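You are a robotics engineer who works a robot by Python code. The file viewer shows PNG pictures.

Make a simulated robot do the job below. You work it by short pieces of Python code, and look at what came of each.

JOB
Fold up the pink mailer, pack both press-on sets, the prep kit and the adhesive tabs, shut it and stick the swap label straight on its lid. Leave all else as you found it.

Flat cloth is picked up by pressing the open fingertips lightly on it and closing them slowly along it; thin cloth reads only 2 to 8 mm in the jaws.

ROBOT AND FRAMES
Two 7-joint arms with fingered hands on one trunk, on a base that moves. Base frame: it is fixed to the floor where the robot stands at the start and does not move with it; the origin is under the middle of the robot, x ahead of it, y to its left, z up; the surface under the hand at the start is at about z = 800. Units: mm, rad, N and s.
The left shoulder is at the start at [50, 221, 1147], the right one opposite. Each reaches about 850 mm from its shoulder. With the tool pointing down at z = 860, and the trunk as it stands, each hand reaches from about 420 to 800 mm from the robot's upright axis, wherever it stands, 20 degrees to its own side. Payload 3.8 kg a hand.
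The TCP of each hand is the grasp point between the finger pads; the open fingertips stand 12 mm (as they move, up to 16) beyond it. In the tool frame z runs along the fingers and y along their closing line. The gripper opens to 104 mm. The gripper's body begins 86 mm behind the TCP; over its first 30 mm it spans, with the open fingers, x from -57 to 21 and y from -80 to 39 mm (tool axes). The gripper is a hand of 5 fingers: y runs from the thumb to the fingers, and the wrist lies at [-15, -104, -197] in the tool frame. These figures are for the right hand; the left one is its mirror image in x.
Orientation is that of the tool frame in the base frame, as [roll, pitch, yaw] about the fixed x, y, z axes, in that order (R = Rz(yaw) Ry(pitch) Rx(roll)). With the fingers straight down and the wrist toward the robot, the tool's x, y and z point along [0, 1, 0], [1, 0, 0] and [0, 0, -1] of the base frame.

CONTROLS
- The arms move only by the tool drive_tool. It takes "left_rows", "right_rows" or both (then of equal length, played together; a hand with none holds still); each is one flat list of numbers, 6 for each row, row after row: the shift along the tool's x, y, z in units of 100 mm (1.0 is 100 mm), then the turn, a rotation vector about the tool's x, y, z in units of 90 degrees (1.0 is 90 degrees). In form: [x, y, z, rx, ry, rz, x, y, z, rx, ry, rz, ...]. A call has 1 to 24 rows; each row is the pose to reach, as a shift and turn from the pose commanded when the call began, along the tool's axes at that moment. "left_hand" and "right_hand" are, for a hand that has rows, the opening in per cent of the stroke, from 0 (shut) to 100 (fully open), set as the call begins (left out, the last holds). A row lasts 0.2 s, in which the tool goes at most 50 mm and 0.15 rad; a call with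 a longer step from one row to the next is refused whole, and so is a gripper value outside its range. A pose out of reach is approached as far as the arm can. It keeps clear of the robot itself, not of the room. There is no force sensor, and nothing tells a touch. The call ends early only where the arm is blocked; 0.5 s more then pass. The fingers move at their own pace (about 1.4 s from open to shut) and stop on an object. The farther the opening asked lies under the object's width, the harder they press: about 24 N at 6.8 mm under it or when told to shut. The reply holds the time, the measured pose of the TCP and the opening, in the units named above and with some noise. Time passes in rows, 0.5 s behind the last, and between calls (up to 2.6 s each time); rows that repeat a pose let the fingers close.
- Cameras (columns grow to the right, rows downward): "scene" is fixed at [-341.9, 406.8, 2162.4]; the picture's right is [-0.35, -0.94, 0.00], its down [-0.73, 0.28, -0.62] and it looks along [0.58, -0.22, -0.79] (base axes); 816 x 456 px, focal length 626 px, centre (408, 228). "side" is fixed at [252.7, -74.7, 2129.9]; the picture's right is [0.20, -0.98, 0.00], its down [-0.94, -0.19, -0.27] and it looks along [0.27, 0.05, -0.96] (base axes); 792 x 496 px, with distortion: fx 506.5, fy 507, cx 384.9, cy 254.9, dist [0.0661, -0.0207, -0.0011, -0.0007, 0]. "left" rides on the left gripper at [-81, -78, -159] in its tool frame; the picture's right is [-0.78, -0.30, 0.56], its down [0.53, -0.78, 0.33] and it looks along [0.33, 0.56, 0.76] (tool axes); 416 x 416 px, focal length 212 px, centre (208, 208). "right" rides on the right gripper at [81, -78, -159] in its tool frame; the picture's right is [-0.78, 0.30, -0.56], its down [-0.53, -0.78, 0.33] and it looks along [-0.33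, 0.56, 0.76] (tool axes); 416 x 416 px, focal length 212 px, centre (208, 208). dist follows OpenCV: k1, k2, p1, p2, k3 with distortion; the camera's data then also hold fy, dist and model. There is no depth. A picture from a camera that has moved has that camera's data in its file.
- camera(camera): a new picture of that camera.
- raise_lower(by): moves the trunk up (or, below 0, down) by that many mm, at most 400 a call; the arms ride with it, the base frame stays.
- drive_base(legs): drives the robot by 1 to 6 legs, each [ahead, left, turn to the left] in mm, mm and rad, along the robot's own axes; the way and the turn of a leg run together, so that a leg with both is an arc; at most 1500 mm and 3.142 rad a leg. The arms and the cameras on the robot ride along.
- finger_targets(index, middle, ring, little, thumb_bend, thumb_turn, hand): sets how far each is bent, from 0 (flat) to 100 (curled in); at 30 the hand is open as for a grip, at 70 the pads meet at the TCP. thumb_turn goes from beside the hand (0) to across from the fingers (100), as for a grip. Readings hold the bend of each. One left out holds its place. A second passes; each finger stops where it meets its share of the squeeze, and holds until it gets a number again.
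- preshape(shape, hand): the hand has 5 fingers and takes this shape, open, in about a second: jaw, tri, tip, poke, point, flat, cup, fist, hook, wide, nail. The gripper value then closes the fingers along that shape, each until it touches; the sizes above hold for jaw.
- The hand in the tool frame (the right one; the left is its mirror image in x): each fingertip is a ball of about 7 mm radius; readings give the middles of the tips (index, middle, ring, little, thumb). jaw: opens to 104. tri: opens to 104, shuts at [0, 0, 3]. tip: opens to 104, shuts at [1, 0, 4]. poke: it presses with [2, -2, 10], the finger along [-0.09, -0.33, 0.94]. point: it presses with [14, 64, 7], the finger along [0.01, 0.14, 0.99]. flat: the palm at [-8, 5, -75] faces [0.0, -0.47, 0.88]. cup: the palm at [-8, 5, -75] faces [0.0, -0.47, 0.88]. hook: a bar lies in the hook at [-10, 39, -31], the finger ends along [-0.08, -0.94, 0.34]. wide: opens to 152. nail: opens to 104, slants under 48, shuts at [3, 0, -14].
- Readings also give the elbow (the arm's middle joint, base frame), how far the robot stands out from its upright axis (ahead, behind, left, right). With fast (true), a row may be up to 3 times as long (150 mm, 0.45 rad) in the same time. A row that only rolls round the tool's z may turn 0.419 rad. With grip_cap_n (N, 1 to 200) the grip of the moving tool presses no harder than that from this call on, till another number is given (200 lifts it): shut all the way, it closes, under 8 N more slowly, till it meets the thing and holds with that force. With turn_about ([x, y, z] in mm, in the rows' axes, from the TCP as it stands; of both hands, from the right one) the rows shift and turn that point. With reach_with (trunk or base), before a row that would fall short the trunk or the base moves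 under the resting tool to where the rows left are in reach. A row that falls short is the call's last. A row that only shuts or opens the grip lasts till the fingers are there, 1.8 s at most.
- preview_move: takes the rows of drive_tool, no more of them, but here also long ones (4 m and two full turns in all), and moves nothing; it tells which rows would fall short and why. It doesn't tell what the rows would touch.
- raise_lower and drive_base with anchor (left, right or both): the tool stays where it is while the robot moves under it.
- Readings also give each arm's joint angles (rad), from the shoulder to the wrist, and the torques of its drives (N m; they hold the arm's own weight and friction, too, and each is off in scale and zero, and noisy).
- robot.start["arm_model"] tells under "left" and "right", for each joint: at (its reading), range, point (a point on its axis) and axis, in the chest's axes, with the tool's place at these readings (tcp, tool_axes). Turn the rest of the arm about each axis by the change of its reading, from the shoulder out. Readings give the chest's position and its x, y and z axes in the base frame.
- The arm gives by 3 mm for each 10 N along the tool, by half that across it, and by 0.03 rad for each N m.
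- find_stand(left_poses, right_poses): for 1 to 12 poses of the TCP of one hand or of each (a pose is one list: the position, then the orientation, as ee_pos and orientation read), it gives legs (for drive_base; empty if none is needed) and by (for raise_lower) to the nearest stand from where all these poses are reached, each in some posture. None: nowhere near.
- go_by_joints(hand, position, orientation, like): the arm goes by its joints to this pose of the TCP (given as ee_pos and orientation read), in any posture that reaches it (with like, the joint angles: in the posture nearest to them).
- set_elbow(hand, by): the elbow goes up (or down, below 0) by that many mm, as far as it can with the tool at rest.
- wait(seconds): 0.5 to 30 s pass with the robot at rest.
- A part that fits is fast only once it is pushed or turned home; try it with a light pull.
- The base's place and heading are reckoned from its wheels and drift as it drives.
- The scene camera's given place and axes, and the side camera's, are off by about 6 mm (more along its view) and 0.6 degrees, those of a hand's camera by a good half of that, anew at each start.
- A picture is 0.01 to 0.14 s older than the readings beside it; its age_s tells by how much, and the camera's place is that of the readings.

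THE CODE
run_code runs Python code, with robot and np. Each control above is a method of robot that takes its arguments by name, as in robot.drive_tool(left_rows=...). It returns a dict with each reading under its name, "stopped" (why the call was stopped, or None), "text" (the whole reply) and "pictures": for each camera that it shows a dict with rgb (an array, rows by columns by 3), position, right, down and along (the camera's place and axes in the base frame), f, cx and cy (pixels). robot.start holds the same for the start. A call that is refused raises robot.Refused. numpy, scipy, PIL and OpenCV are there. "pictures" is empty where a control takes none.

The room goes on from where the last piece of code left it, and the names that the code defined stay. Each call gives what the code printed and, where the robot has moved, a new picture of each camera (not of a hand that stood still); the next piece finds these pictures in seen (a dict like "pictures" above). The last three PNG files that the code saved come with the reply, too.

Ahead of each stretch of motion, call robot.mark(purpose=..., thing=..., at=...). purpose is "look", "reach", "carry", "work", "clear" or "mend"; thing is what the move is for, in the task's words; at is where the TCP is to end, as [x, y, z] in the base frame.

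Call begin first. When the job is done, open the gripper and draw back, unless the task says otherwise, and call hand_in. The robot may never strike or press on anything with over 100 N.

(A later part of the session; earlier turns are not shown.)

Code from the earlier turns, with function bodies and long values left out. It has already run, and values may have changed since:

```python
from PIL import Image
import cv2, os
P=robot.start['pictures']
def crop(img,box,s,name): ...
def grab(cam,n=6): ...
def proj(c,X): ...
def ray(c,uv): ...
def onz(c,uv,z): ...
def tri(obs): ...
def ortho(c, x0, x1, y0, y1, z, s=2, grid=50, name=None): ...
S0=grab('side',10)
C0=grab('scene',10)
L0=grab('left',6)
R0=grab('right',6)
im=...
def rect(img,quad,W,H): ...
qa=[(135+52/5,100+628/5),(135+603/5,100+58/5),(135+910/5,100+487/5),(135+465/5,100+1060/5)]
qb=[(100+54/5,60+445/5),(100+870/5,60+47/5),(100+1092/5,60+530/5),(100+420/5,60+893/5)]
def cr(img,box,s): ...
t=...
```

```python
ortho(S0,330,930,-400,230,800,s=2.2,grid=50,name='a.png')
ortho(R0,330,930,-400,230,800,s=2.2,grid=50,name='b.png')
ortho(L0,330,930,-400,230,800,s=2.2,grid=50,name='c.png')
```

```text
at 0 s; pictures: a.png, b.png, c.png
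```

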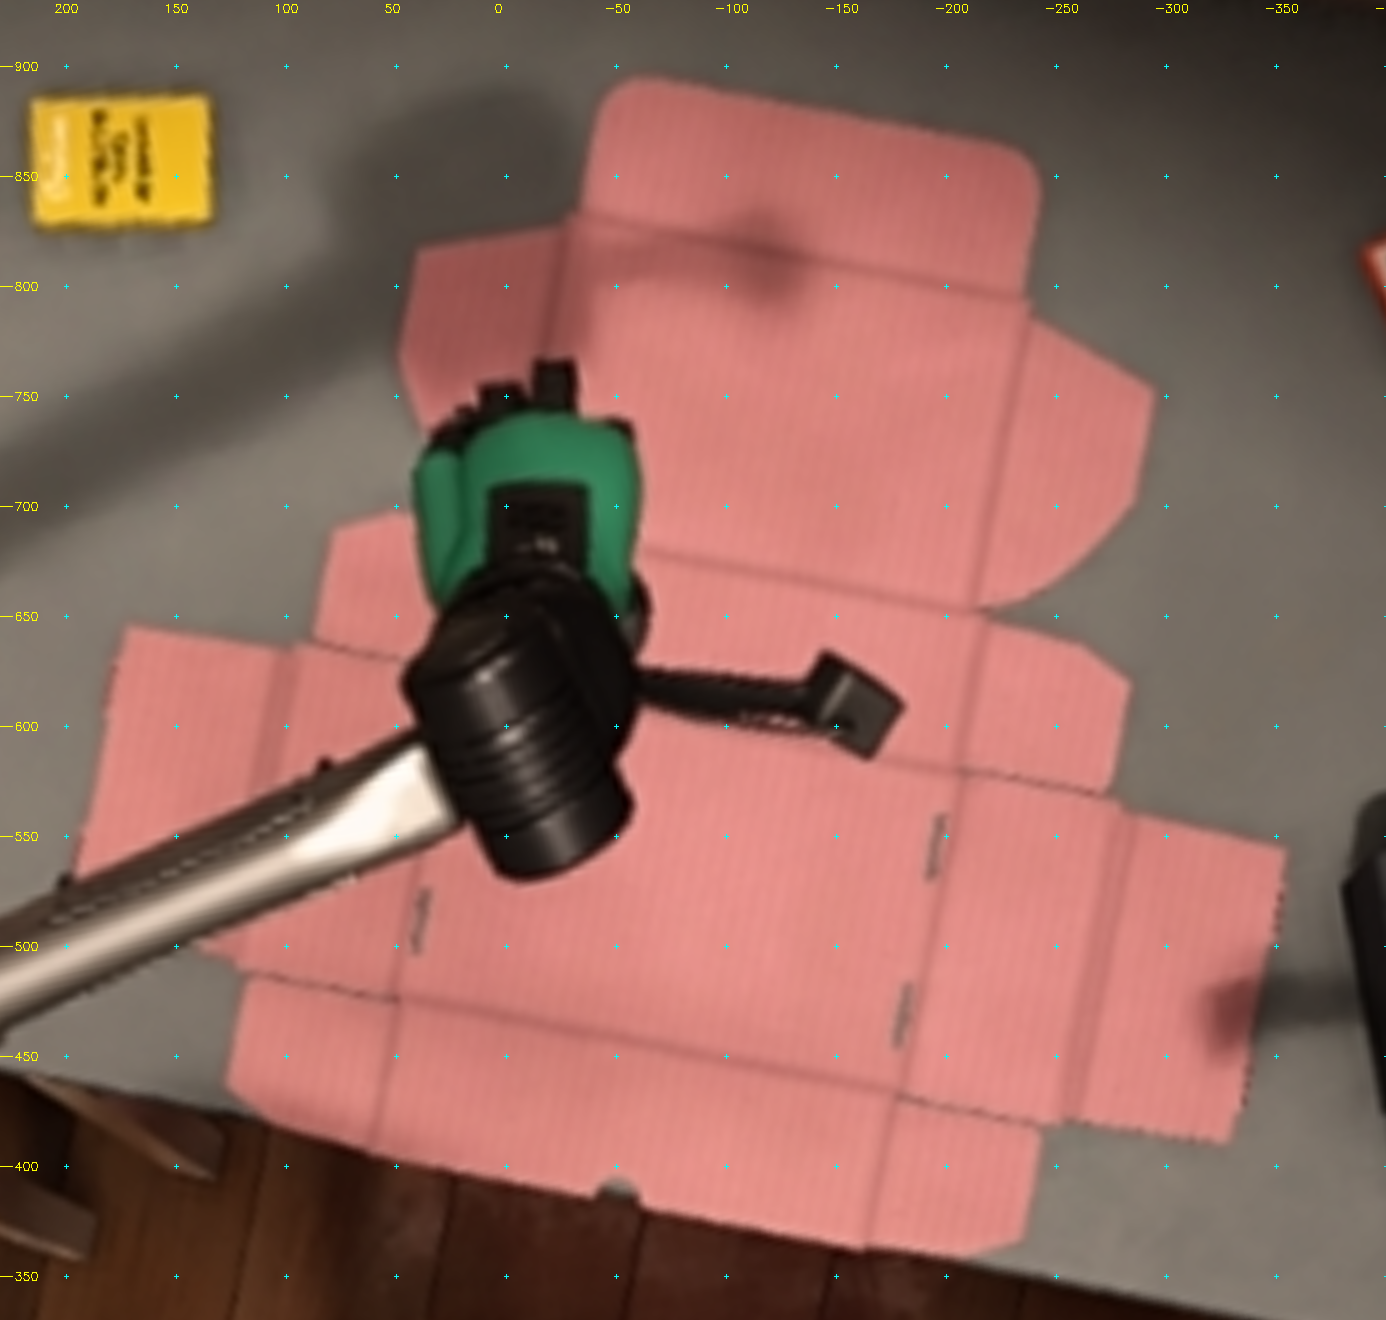

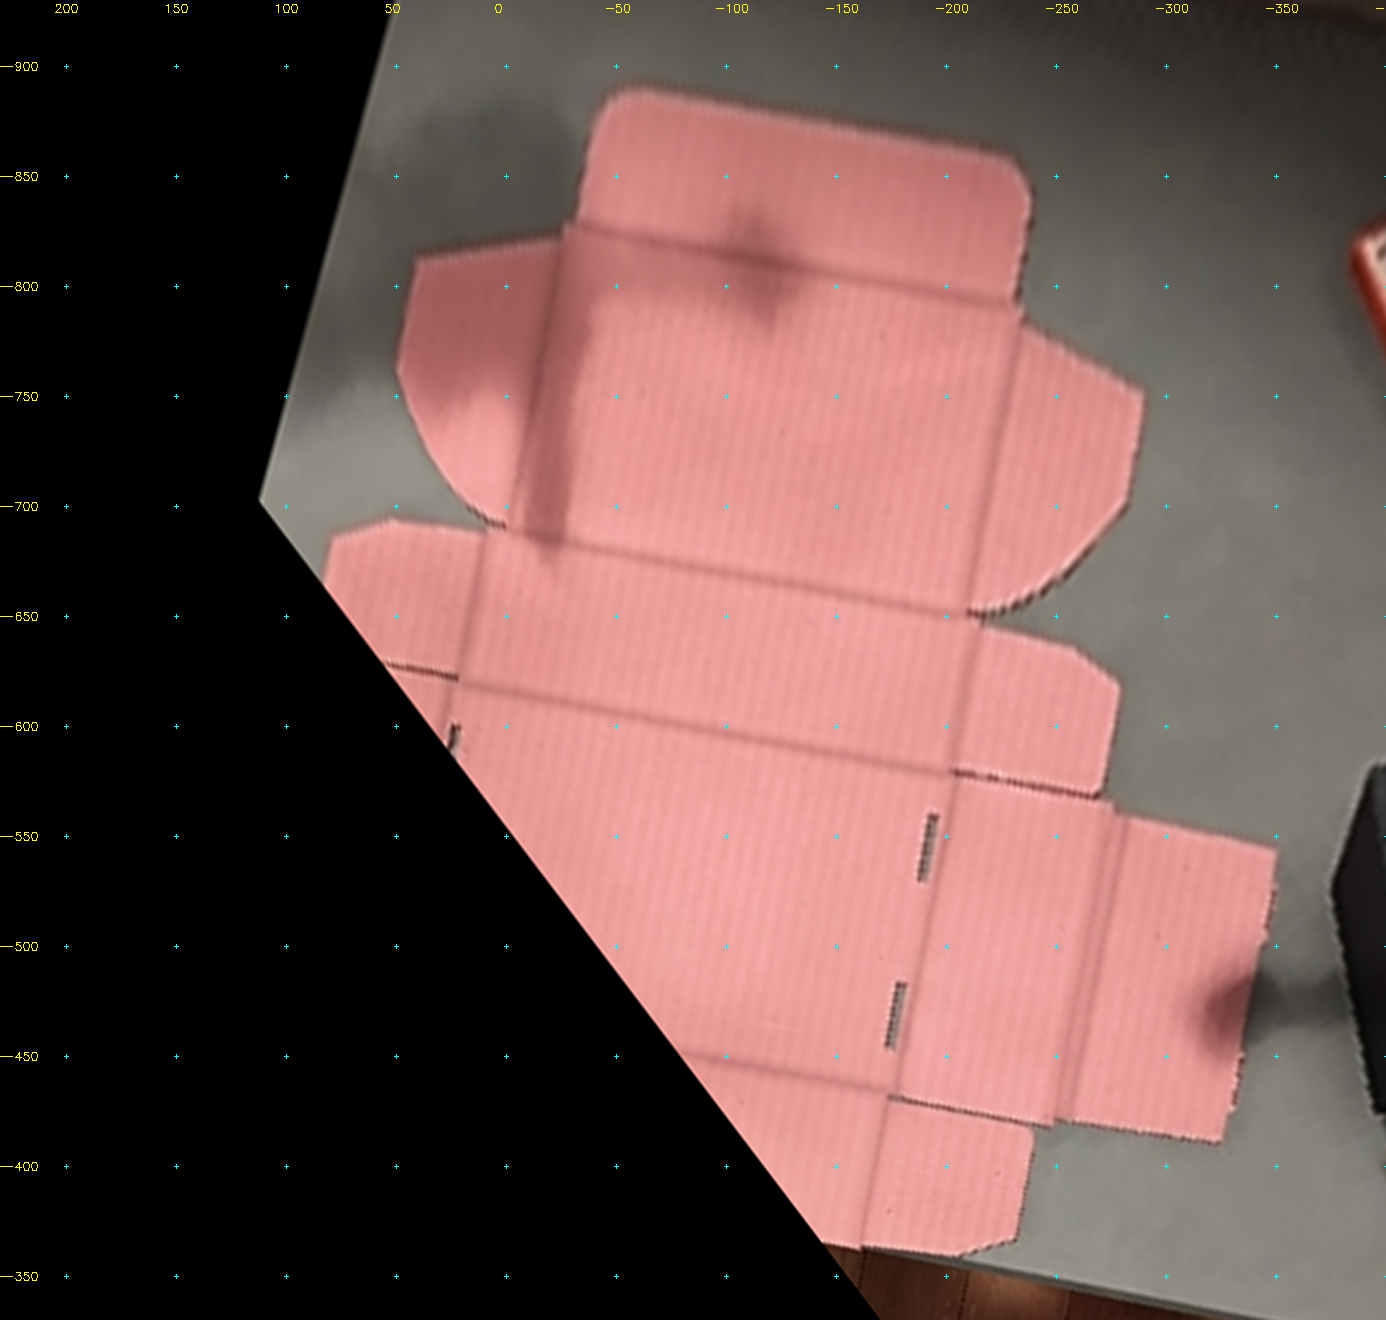

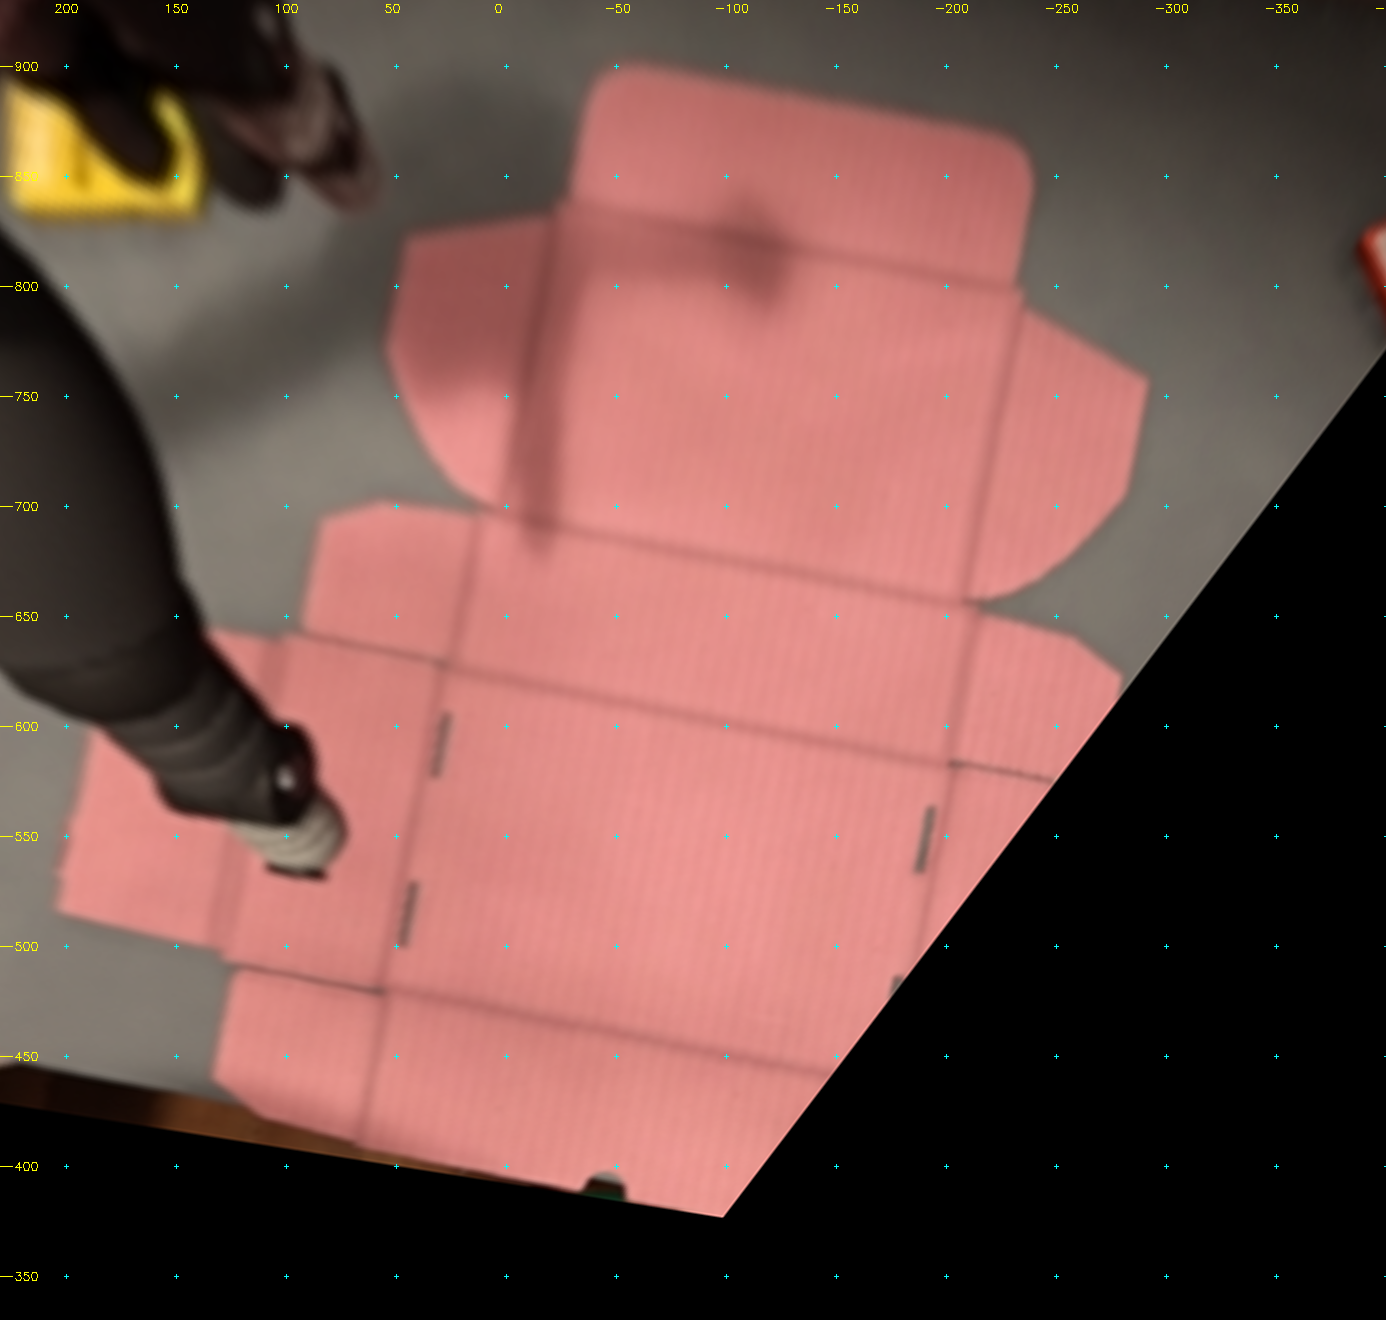

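```python
ortho(C0,330,930,-400,230,800,s=2.2,grid=50,name='a.png')
from scipy.spatial.transform import Rotation as Rot
def pose(r,h): return np.array(r[h+'_ee_pos'],float), Rot.from_euler('xyz',r[h+'_orientation']).as_matrix()
def tipsW(r,h):
    p,R=pose(r,h); return p+np.array(r[h+'_fingertips'])@R.T
def zoom(c,box,s,pts=None,col=(0,255,255)):
    x0,y0,x1,y1=box; im=cv2.resize(c['rgb'][y0:y1,x0:x1],None,fx=s,fy=s,interpolation=cv2.INTER_CUBIC)
    if pts is not None:
        for P_ in np.atleast_2d(pts):
            uv=(proj(c,P_)-[x0,y0])*s; r=7*c['f']/((P_-c['position'])@c['along'])*s
            cv2.circle(im,tuple(int(round(k)) for k in uv),int(r),col,1)
    return im
def gam(im,g=.6): return (255*(im/255.)**g).astype(np.uint8)
st=robot.start
T=np.vstack([tipsW(st,'left'),tipsW(st,'right')])
a=zoom(C0,(410,115,530,205),7,T); b=zoom(C0,(590,155,710,245),7,T)
Image.fromarray(gam(np.hstack([a,b]))).save('b.png')
a=zoom(L0,(130,160,270,350),5,T); b=zoom(R0,(150,160,290,350),5,T)
Image.fromarray(gam(np.hstack([a,b]))).save('c.png')
```

```text
Traceback (most recent call last):
  File "code5", line 19, in <module>
    a=zoom(L0,(130,160,270,350),5,T); b=zoom(R0,(150,160,290,350),5,T)
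  File "code5", line 12, in zoom
    cv2.circle(im,tuple(int(round(k)) for k in uv),int(r),col,1)
    ~~~~~~~~~~^^^^^^^^^^^^^^^^^^^^^^^^^^^^^^^^^^^^^^^^^^^^^^^^^^
cv2.error: OpenCV(4.12.0) /io/opencv/modules/imgproc/src/drawing.cpp:1912: error: (-215:Assertion failed) radius >= 0 && thickness <= MAX_THICKNESS && 0 <= shift && shift <= XY_SHIFT in function 'circle'
at 0 s; pictures: a.png, b.png
```

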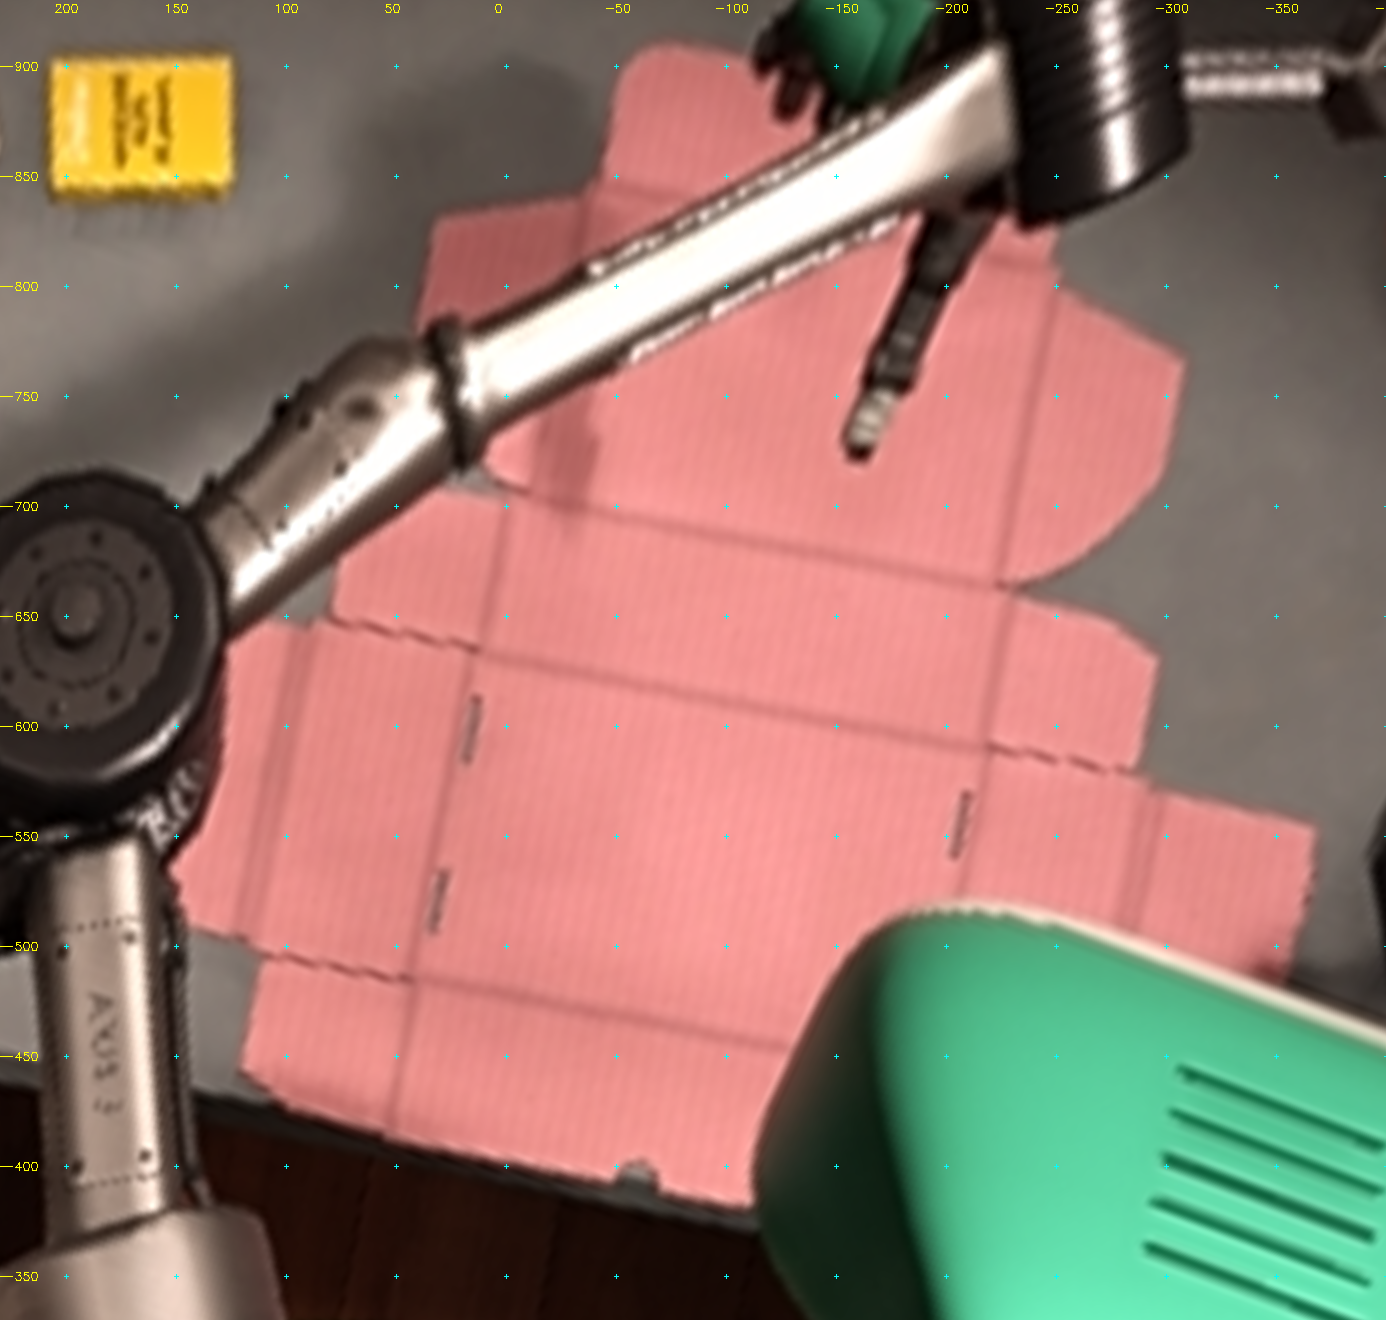

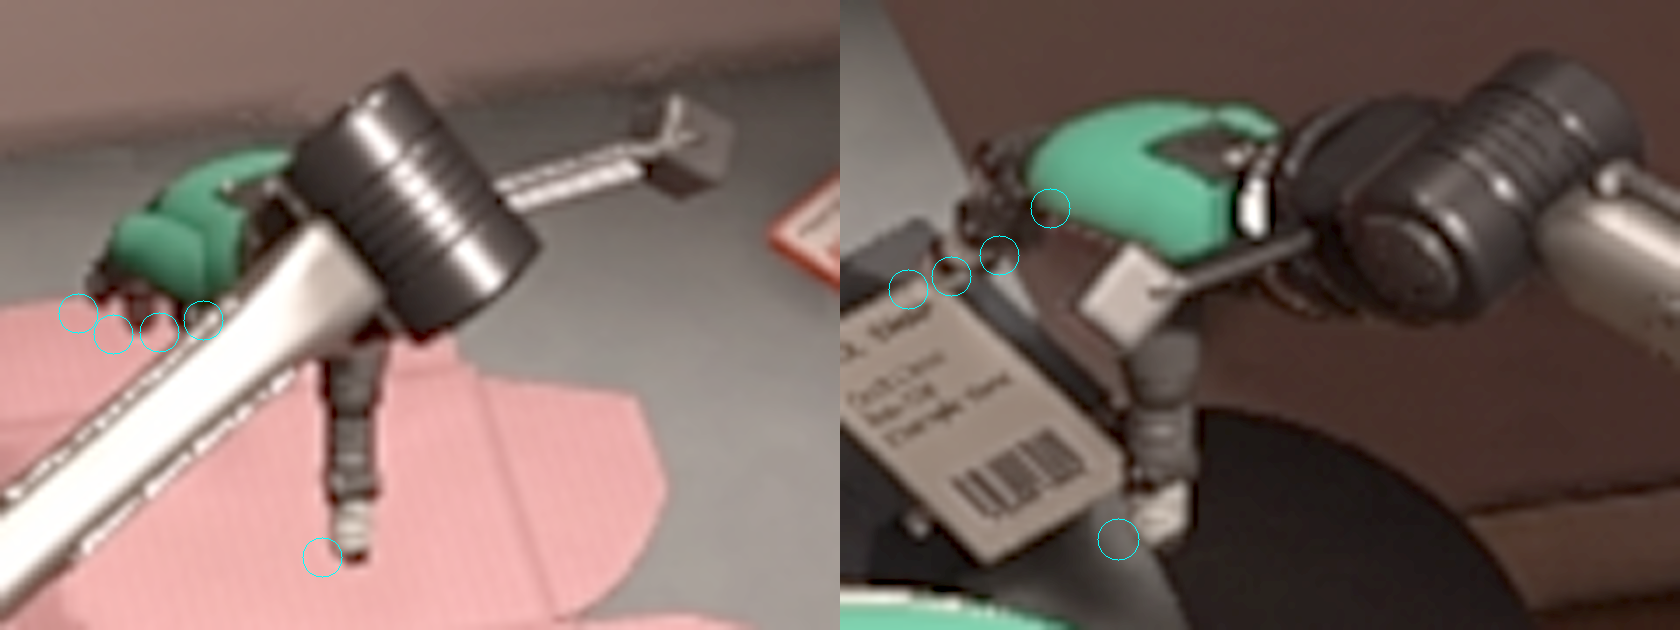

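```python
a=zoom(L0,(140,160,260,350),7,tipsW(st,'left')); b=zoom(R0,(150,160,270,350),7,tipsW(st,'right'))
Image.fromarray(gam(np.hstack([a,b]))).save('c.png')
print(proj(L0,tipsW(st,'left')).round(1),proj(R0,tipsW(st,'right')).round(1))
a=zoom(S0,(360,195,460,295),8,tipsW(st,'left')); b=zoom(S0,(490,340,590,440),8,tipsW(st,'right'))
Image.fromarray(gam(np.hstack([a,b]))).save('b.png')
```

```text
[[197.9 197.4]
 [186.8 205.4]
 [173.2 211.2]
 [151.2 215.7]
 [233.3 317.5]] [[215.5 195.9]
 [227.  204.6]
 [241.  212.2]
 [262.7 214. ]
 [179.  315.3]]
at 0 s; pictures: c.png, b.png
```

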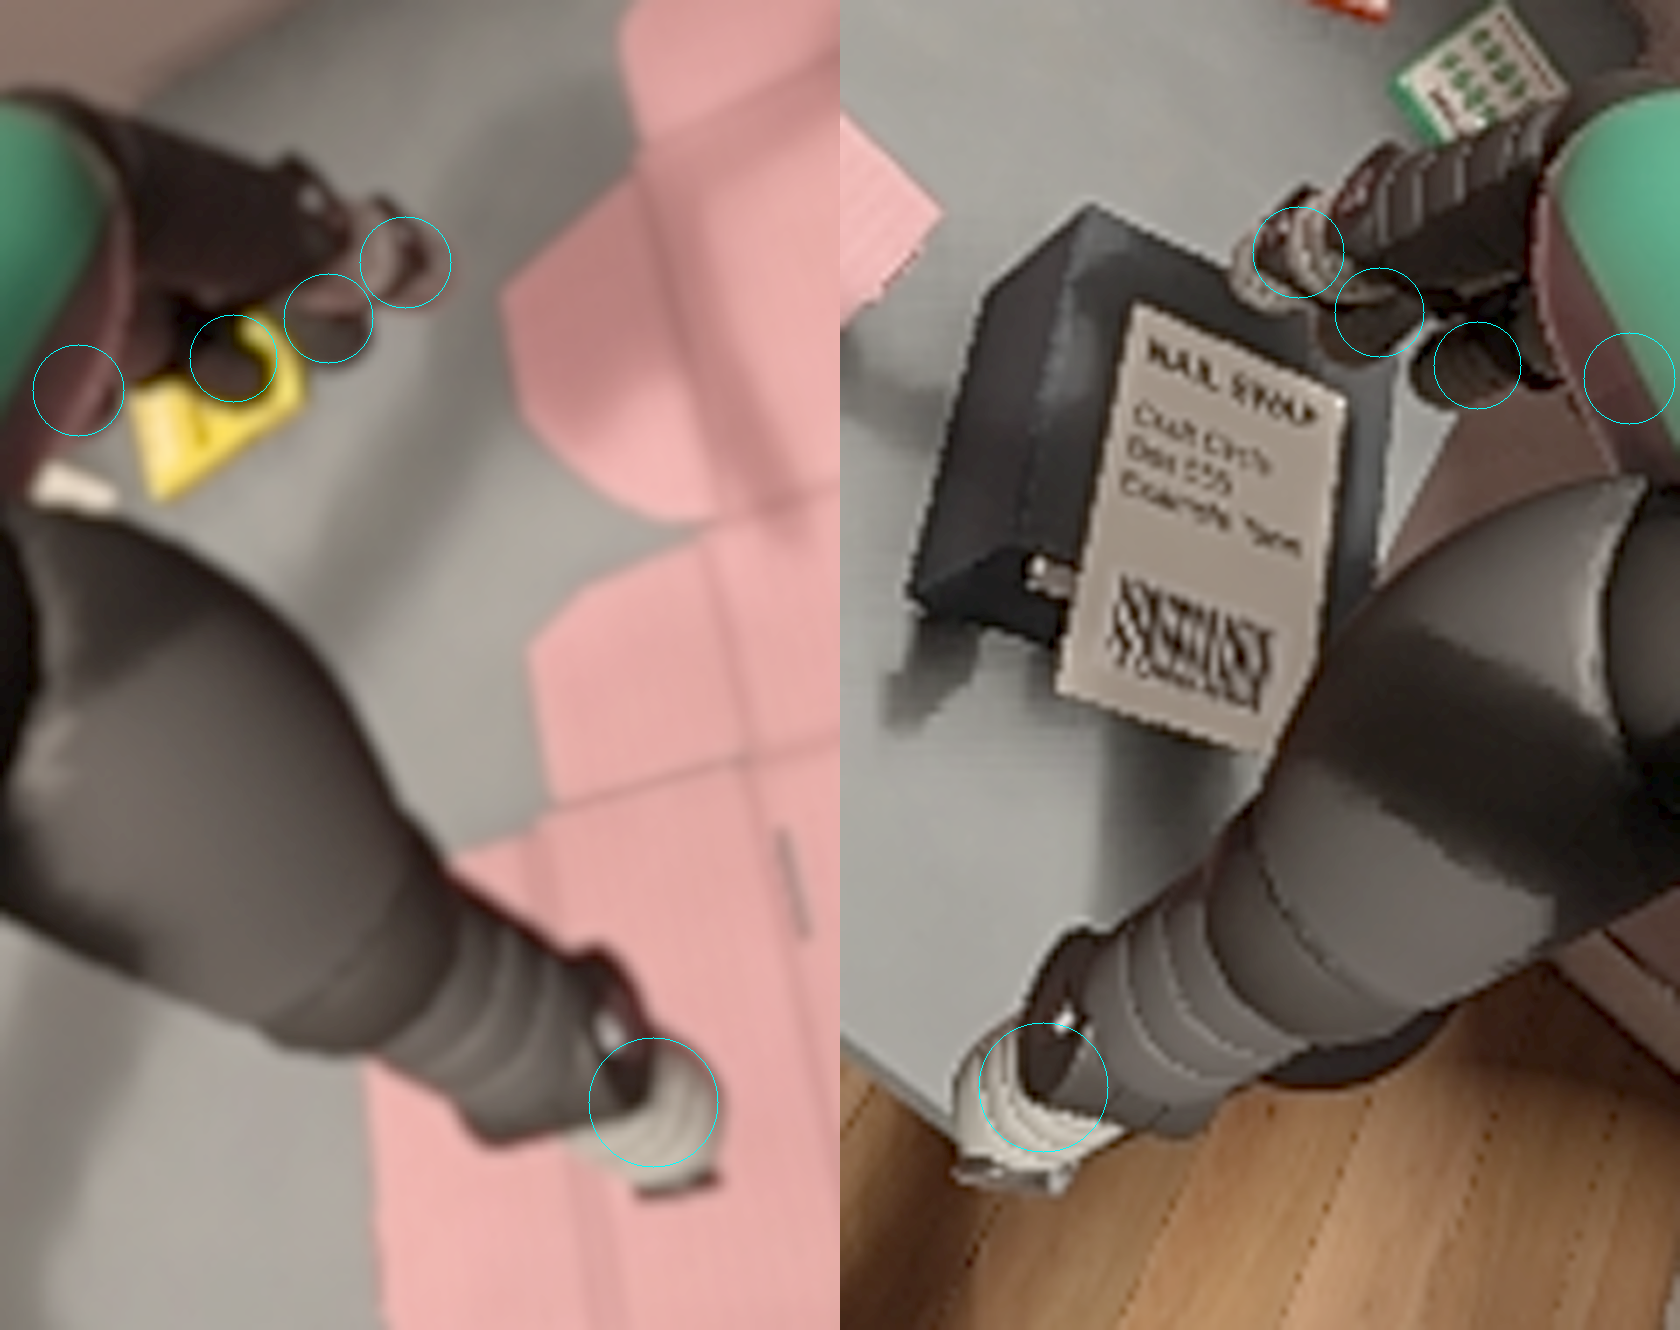

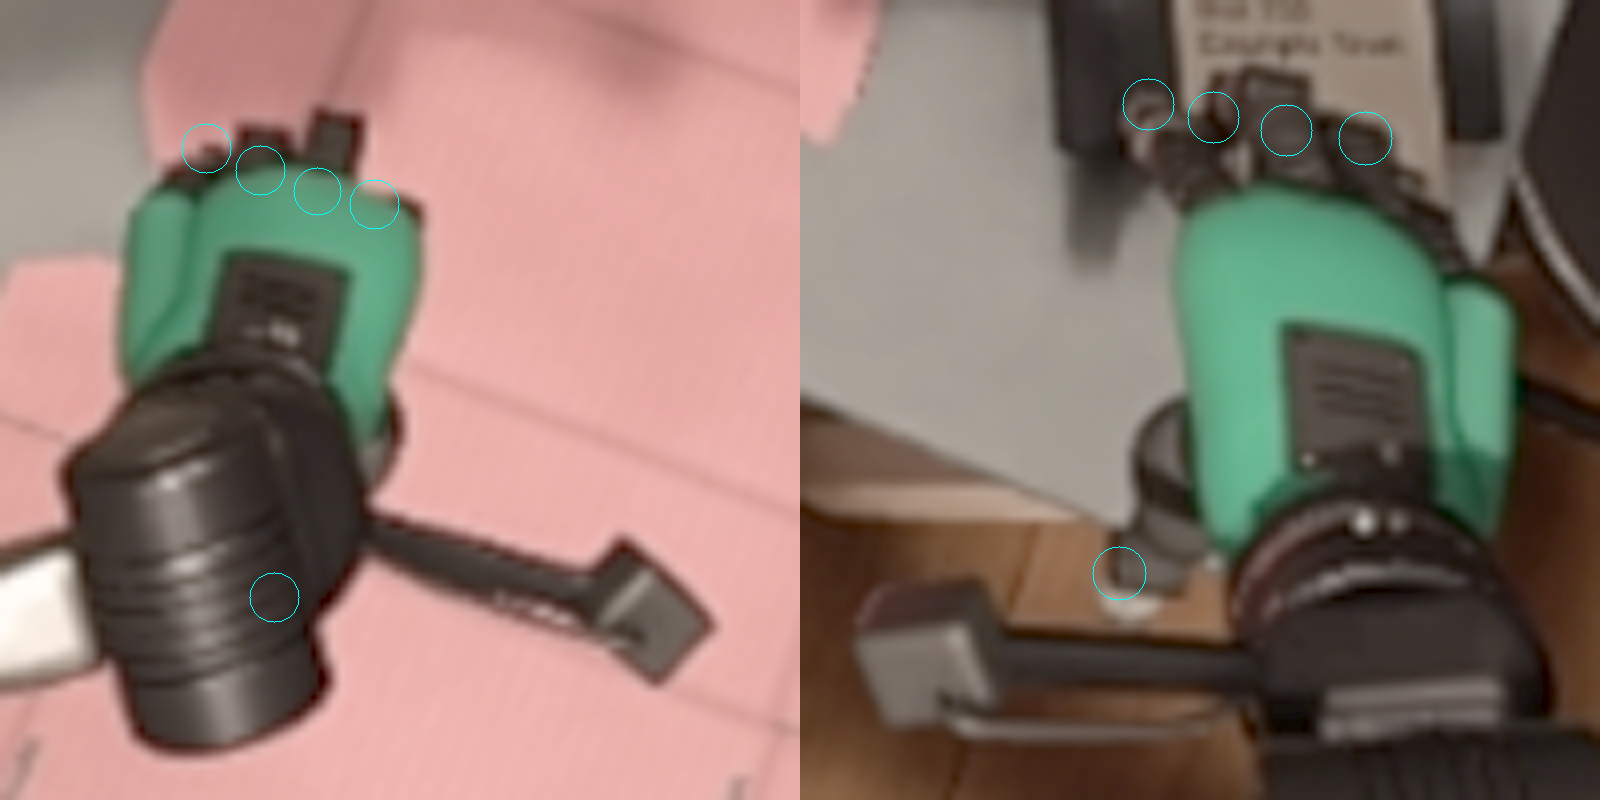

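```python
from scipy.optimize import least_squares
def o2uv(c,px,x1=930,y1=230,s=2.2,z=800): return proj(c,np.array([x1-px[1]/s,y1-px[0]/s,z]))
F={ 'rf_far':dict(S=(1154,390),R=(1144,392),L=(1148,380),C=(1185,360)),
 'rf_near':dict(S=(1136,503),R=(1127,505),L=(1126,495),C=(1165,473)),
 'lf_far':dict(S=(417,249),R=(416,259),L=(406,237),C=(436,216)),
 'lf_near':dict(S=(398,358),R=(396,369),L=(385,347)),
 'rbe':dict(S=(1131,686),R=(1121,684),L=(1123,676),C=(1159,658)),
 'rslot_f':dict(S=(935,847),R=(928,847),L=(925,839),C=(961,825)),
 'rslot_n':dict(S=(904,1015),R=(896,1015)),
 'lslot_n':dict(S=(421,922),L=(409,914),C=(439,902)),
 'lslot_f':dict(L=(441,745),C=(472,730)),
 'riw_f':dict(S=(1287,850),R=(1277,850),C=(1316,828)),
 'riw_n':dict(S=(1228,1143),R=(1222,1142)),
 'lbe':dict(S=(332,528),R=(332,537),L=(321,519)),
 'lfe':dict(S=(226,1087),L=(213,1080),C=(241,1070)),
 'rfe':dict(S=(1024,1238),R=(1017,1239)),
 'rlb':dict(S=(976,608),R=(969,612),L=(965,602),C=(1000,586)),
 'notch':dict(S=(618,1179),L=(606,1173),C=(637,1163)),
}
CAM0=dict(S=S0,R=R0,L=L0,C=C0)
def adj(c,e):
    # e: shift (cam axes) and rotvec (cam axes)
    c=dict(c); B=np.stack([c['right'],c['down'],c['along']],1)
    u,_,vt=np.linalg.svd(B); B=u@vt
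    c['position']=c['position']+B@e[:3]; B=B@Rot.from_rotvec(e[3:]).as_matrix()
    c['right'],c['down'],c['along']=B.T; return c
OBS=[(n,k,o2uv(CAM0[k],px)) for n,d in F.items() for k,px in d.items()]
names=list(F)
tl=tipsW(st,'left'); tr=tipsW(st,'right')
FIX=[('R',tr[4],(150+172/7,160+1105/7),2),('R',tr[0],(150+435/7,160+265/7),1.5),('R',tr[1],(150+517/7,160+320/7),1.5),('R',tr[2],(150+620/7,160+365/7),1.5),
     ('L',tl[4],(140+655/7,160+1112/7),2),('L',tl[0],(140+392/7,160+258/7),1.5),('L',tl[1],(140+325/7,160+318/7),1.5),('L',tl[2],(140+232/7,160+355/7),1.5),
     ('C',tl[4],(410+352/7,115+535/7),1),('C',tr[4],(590+318/7,155+522/7),1),('S',tr[4],(490+328/8,340+592/8),1)]
def res(x,free=False):
    E=dict(zip('SRLC',x[:24].reshape(4,6))); Pn=x[24:].reshape(-1,3); cs={k:adj(CAM0[k],E[k]) for k in E}; r=[]
    for n,k,uv in OBS: r+=list((proj(cs[k],Pn[names.index(n)])-uv)/0.35)
    for k,X,uv,s in FIX: r+=list((proj(cs[k],X)-uv)/s)
    for k in E:
        f=1 if k in 'SC' else .55
        r+=list(E[k][:3]/(np.array([4,4,7])*f))+list(E[k][3:]/(0.007*f))
    r+=list((Pn[:,2]-Pn[:,2].mean())/(10 if free else .2))
    return np.array(r)
x0=np.r_[np.zeros(24),np.array([onz(CAM0[k],uv,800) for n in names for k,uv in [[(k,uv) for m,k,uv in OBS if m==n][0]]]).ravel()]
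for free in (True,False):
    s=least_squares(res,x0,args=(free,)); print(s.cost, s.x[:24].reshape(4,6).round(4))
    Pn=dict(zip(names,s.x[24:].reshape(-1,3)))
    for n in names: print(n,Pn[n].round(1))
ERR=dict(zip(['side','right','left','scene'],s.x[:24].reshape(4,6)))
cov=np.linalg.inv(s.jac.T@s.jac); print(np.sqrt(np.diag(cov))[24:27])
```

```text
10.40492504809855 [[-8.9210e-01 -9.7510e-01 -3.4245e+00  2.8000e-03 -1.9000e-03 -1.8000e-03]
 [ 2.7119e+00 -8.3350e-01 -3.5490e-01  3.2000e-03 -3.0000e-04  2.3000e-03]
 [ 4.7550e-01 -3.5810e-01  9.6560e-01 -7.0000e-04  3.0000e-04 -3.4000e-03]
 [-2.8500e+00 -4.4700e-01  6.5080e+00 -5.5000e-03 -4.1000e-03 -1.6000e-03]]
rf_far [ 757.  -290.8  801.8]
rf_near [ 706.4 -282.4  800. ]
lf_far [823.1  45.6 798.4]
lf_near [772.7  54.7 798.2]
rbe [ 623.1 -280.2  801.6]
rslot_f [ 549.6 -191.4  799.8]
rslot_n [ 472.4 -177.2  800.5]
lslot_n [514.9  43.  799.1]
lslot_f [591.6  28.5 799.8]
riw_f [ 548.1 -351.6  799.8]
riw_n [ 415.  -326.1  797.5]
lbe [694.9  84.3 797.9]
lfe [439.2 131.8 798.8]
rfe [ 370.7 -232.2  797.6]
rlb [ 658.3 -209.7  798.3]
notch [397.5 -46.9 799.2]
13.605279147117601 [[-1.2900e+00 -1.0935e+00 -3.3187e+00  2.8000e-03 -1.8000e-03 -1.7000e-03]
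 [ 3.2135e+00 -6.4560e-01 -2.3250e-01  3.4000e-03 -2.3000e-03  3.7000e-03]
 [ 5.9350e-01 -4.8180e-01  1.1037e+00 -1.3000e-03 -8.0000e-04 -3.0000e-03]
 [-2.1327e+00 -9.0940e-01  7.6458e+00 -5.7000e-03 -4.7000e-03 -8.0000e-04]]
rf_far [ 758.4 -291.   799.5]
rf_near [ 706.7 -282.1  799.5]
lf_far [822.5  45.7 799.5]
lf_near [772.1  54.7 799.5]
rbe [ 624.  -280.3  799.5]
rslot_f [ 549.8 -191.   799.5]
rslot_n [ 472.8 -176.6  799.5]
lslot_n [514.9  43.2 799.5]
lslot_f [591.8  28.9 799.5]
riw_f [ 548.2 -351.2  799.5]
riw_n [ 414.5 -325.5  799.5]
lbe [694.3  84.  799.5]
lfe [439.3 132.  799.5]
rfe [ 370.3 -231.9  799.5]
rlb [ 657.8 -209.2  799.4]
notch [397.7 -46.6 799.5]
[2.05970701 1.05970742 2.27862051]
at 0 s; pictures: none, as the robot has not moved
```

```python
def fixc(c,name): 
    c=adj(c,ERR[name]); c['name']=name; return c
S0c,R0c,L0c,C0c=fixc(S0,'side'),fixc(R0,'right'),fixc(L0,'left'),fixc(C0,'scene')
def Rz(a): return Rot.from_euler('z',a,degrees=True).as_matrix()
BOX=dict(o=np.array([532.3,-73.9,798.]),yaw=-10.75)
def B2W(p,box=None):
    box=box or BOX; return box['o']+np.asarray(p,float)@Rz(box['yaw']).T
def W2B(p,box=None):
    box=box or BOX; return (np.asarray(p,float)-box['o'])@Rz(box['yaw'])
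def orthoB(c,a0,a1,b0,b1,h,s=2,grid=50,box=None):
    xs=a1-(np.arange(int((a1-a0)*s))+.5)/s; ys=b1-(np.arange(int((b1-b0)*s))+.5)/s
    X,Y=np.meshgrid(xs,ys,indexing='ij'); Pw=B2W(np.stack([X,Y,np.full_like(X,h)],-1),box)
    uv=proj(c,Pw).astype(np.float32)-0.5
    uv[((Pw-c['position'])@c['along'])<1]=-100
    im=cv2.remap(c['rgb'],uv[...,0],uv[...,1],cv2.INTER_CUBIC)
    if grid:
        for x in np.arange(np.ceil(a0/grid)*grid,a1,grid):
            r=int((a1-x)*s); cv2.putText(im,str(int(x)),(2,r+4),0,.4,(255,255,0),1)
            for y in np.arange(np.ceil(b0/grid)*grid,b1,grid):
                cv2.drawMarker(im,(int((b1-y)*s),r),(0,255,255),0,5,1)
        for y in np.arange(np.ceil(b0/grid)*grid,b1,grid):
            q=int((b1-y)*s); cv2.putText(im,str(int(y)),(q-12,12),0,.4,(255,255,0),1)
    return im
def save(im,n): Image.fromarray(np.ascontiguousarray(im)).save(n)
save(orthoB(R0c,-160,170,-300,0,1.5,s=4,grid=20),'a.png')
save(orthoB(R0c,130,370,-200,200,1.5,s=4,grid=20),'b.png')
save(orthoB(S0c,-250,500,-520,400,1.5,s=1.6,grid=50),'c.png')
```

```text
at 0 s; pictures: a.png, b.png, c.png
```

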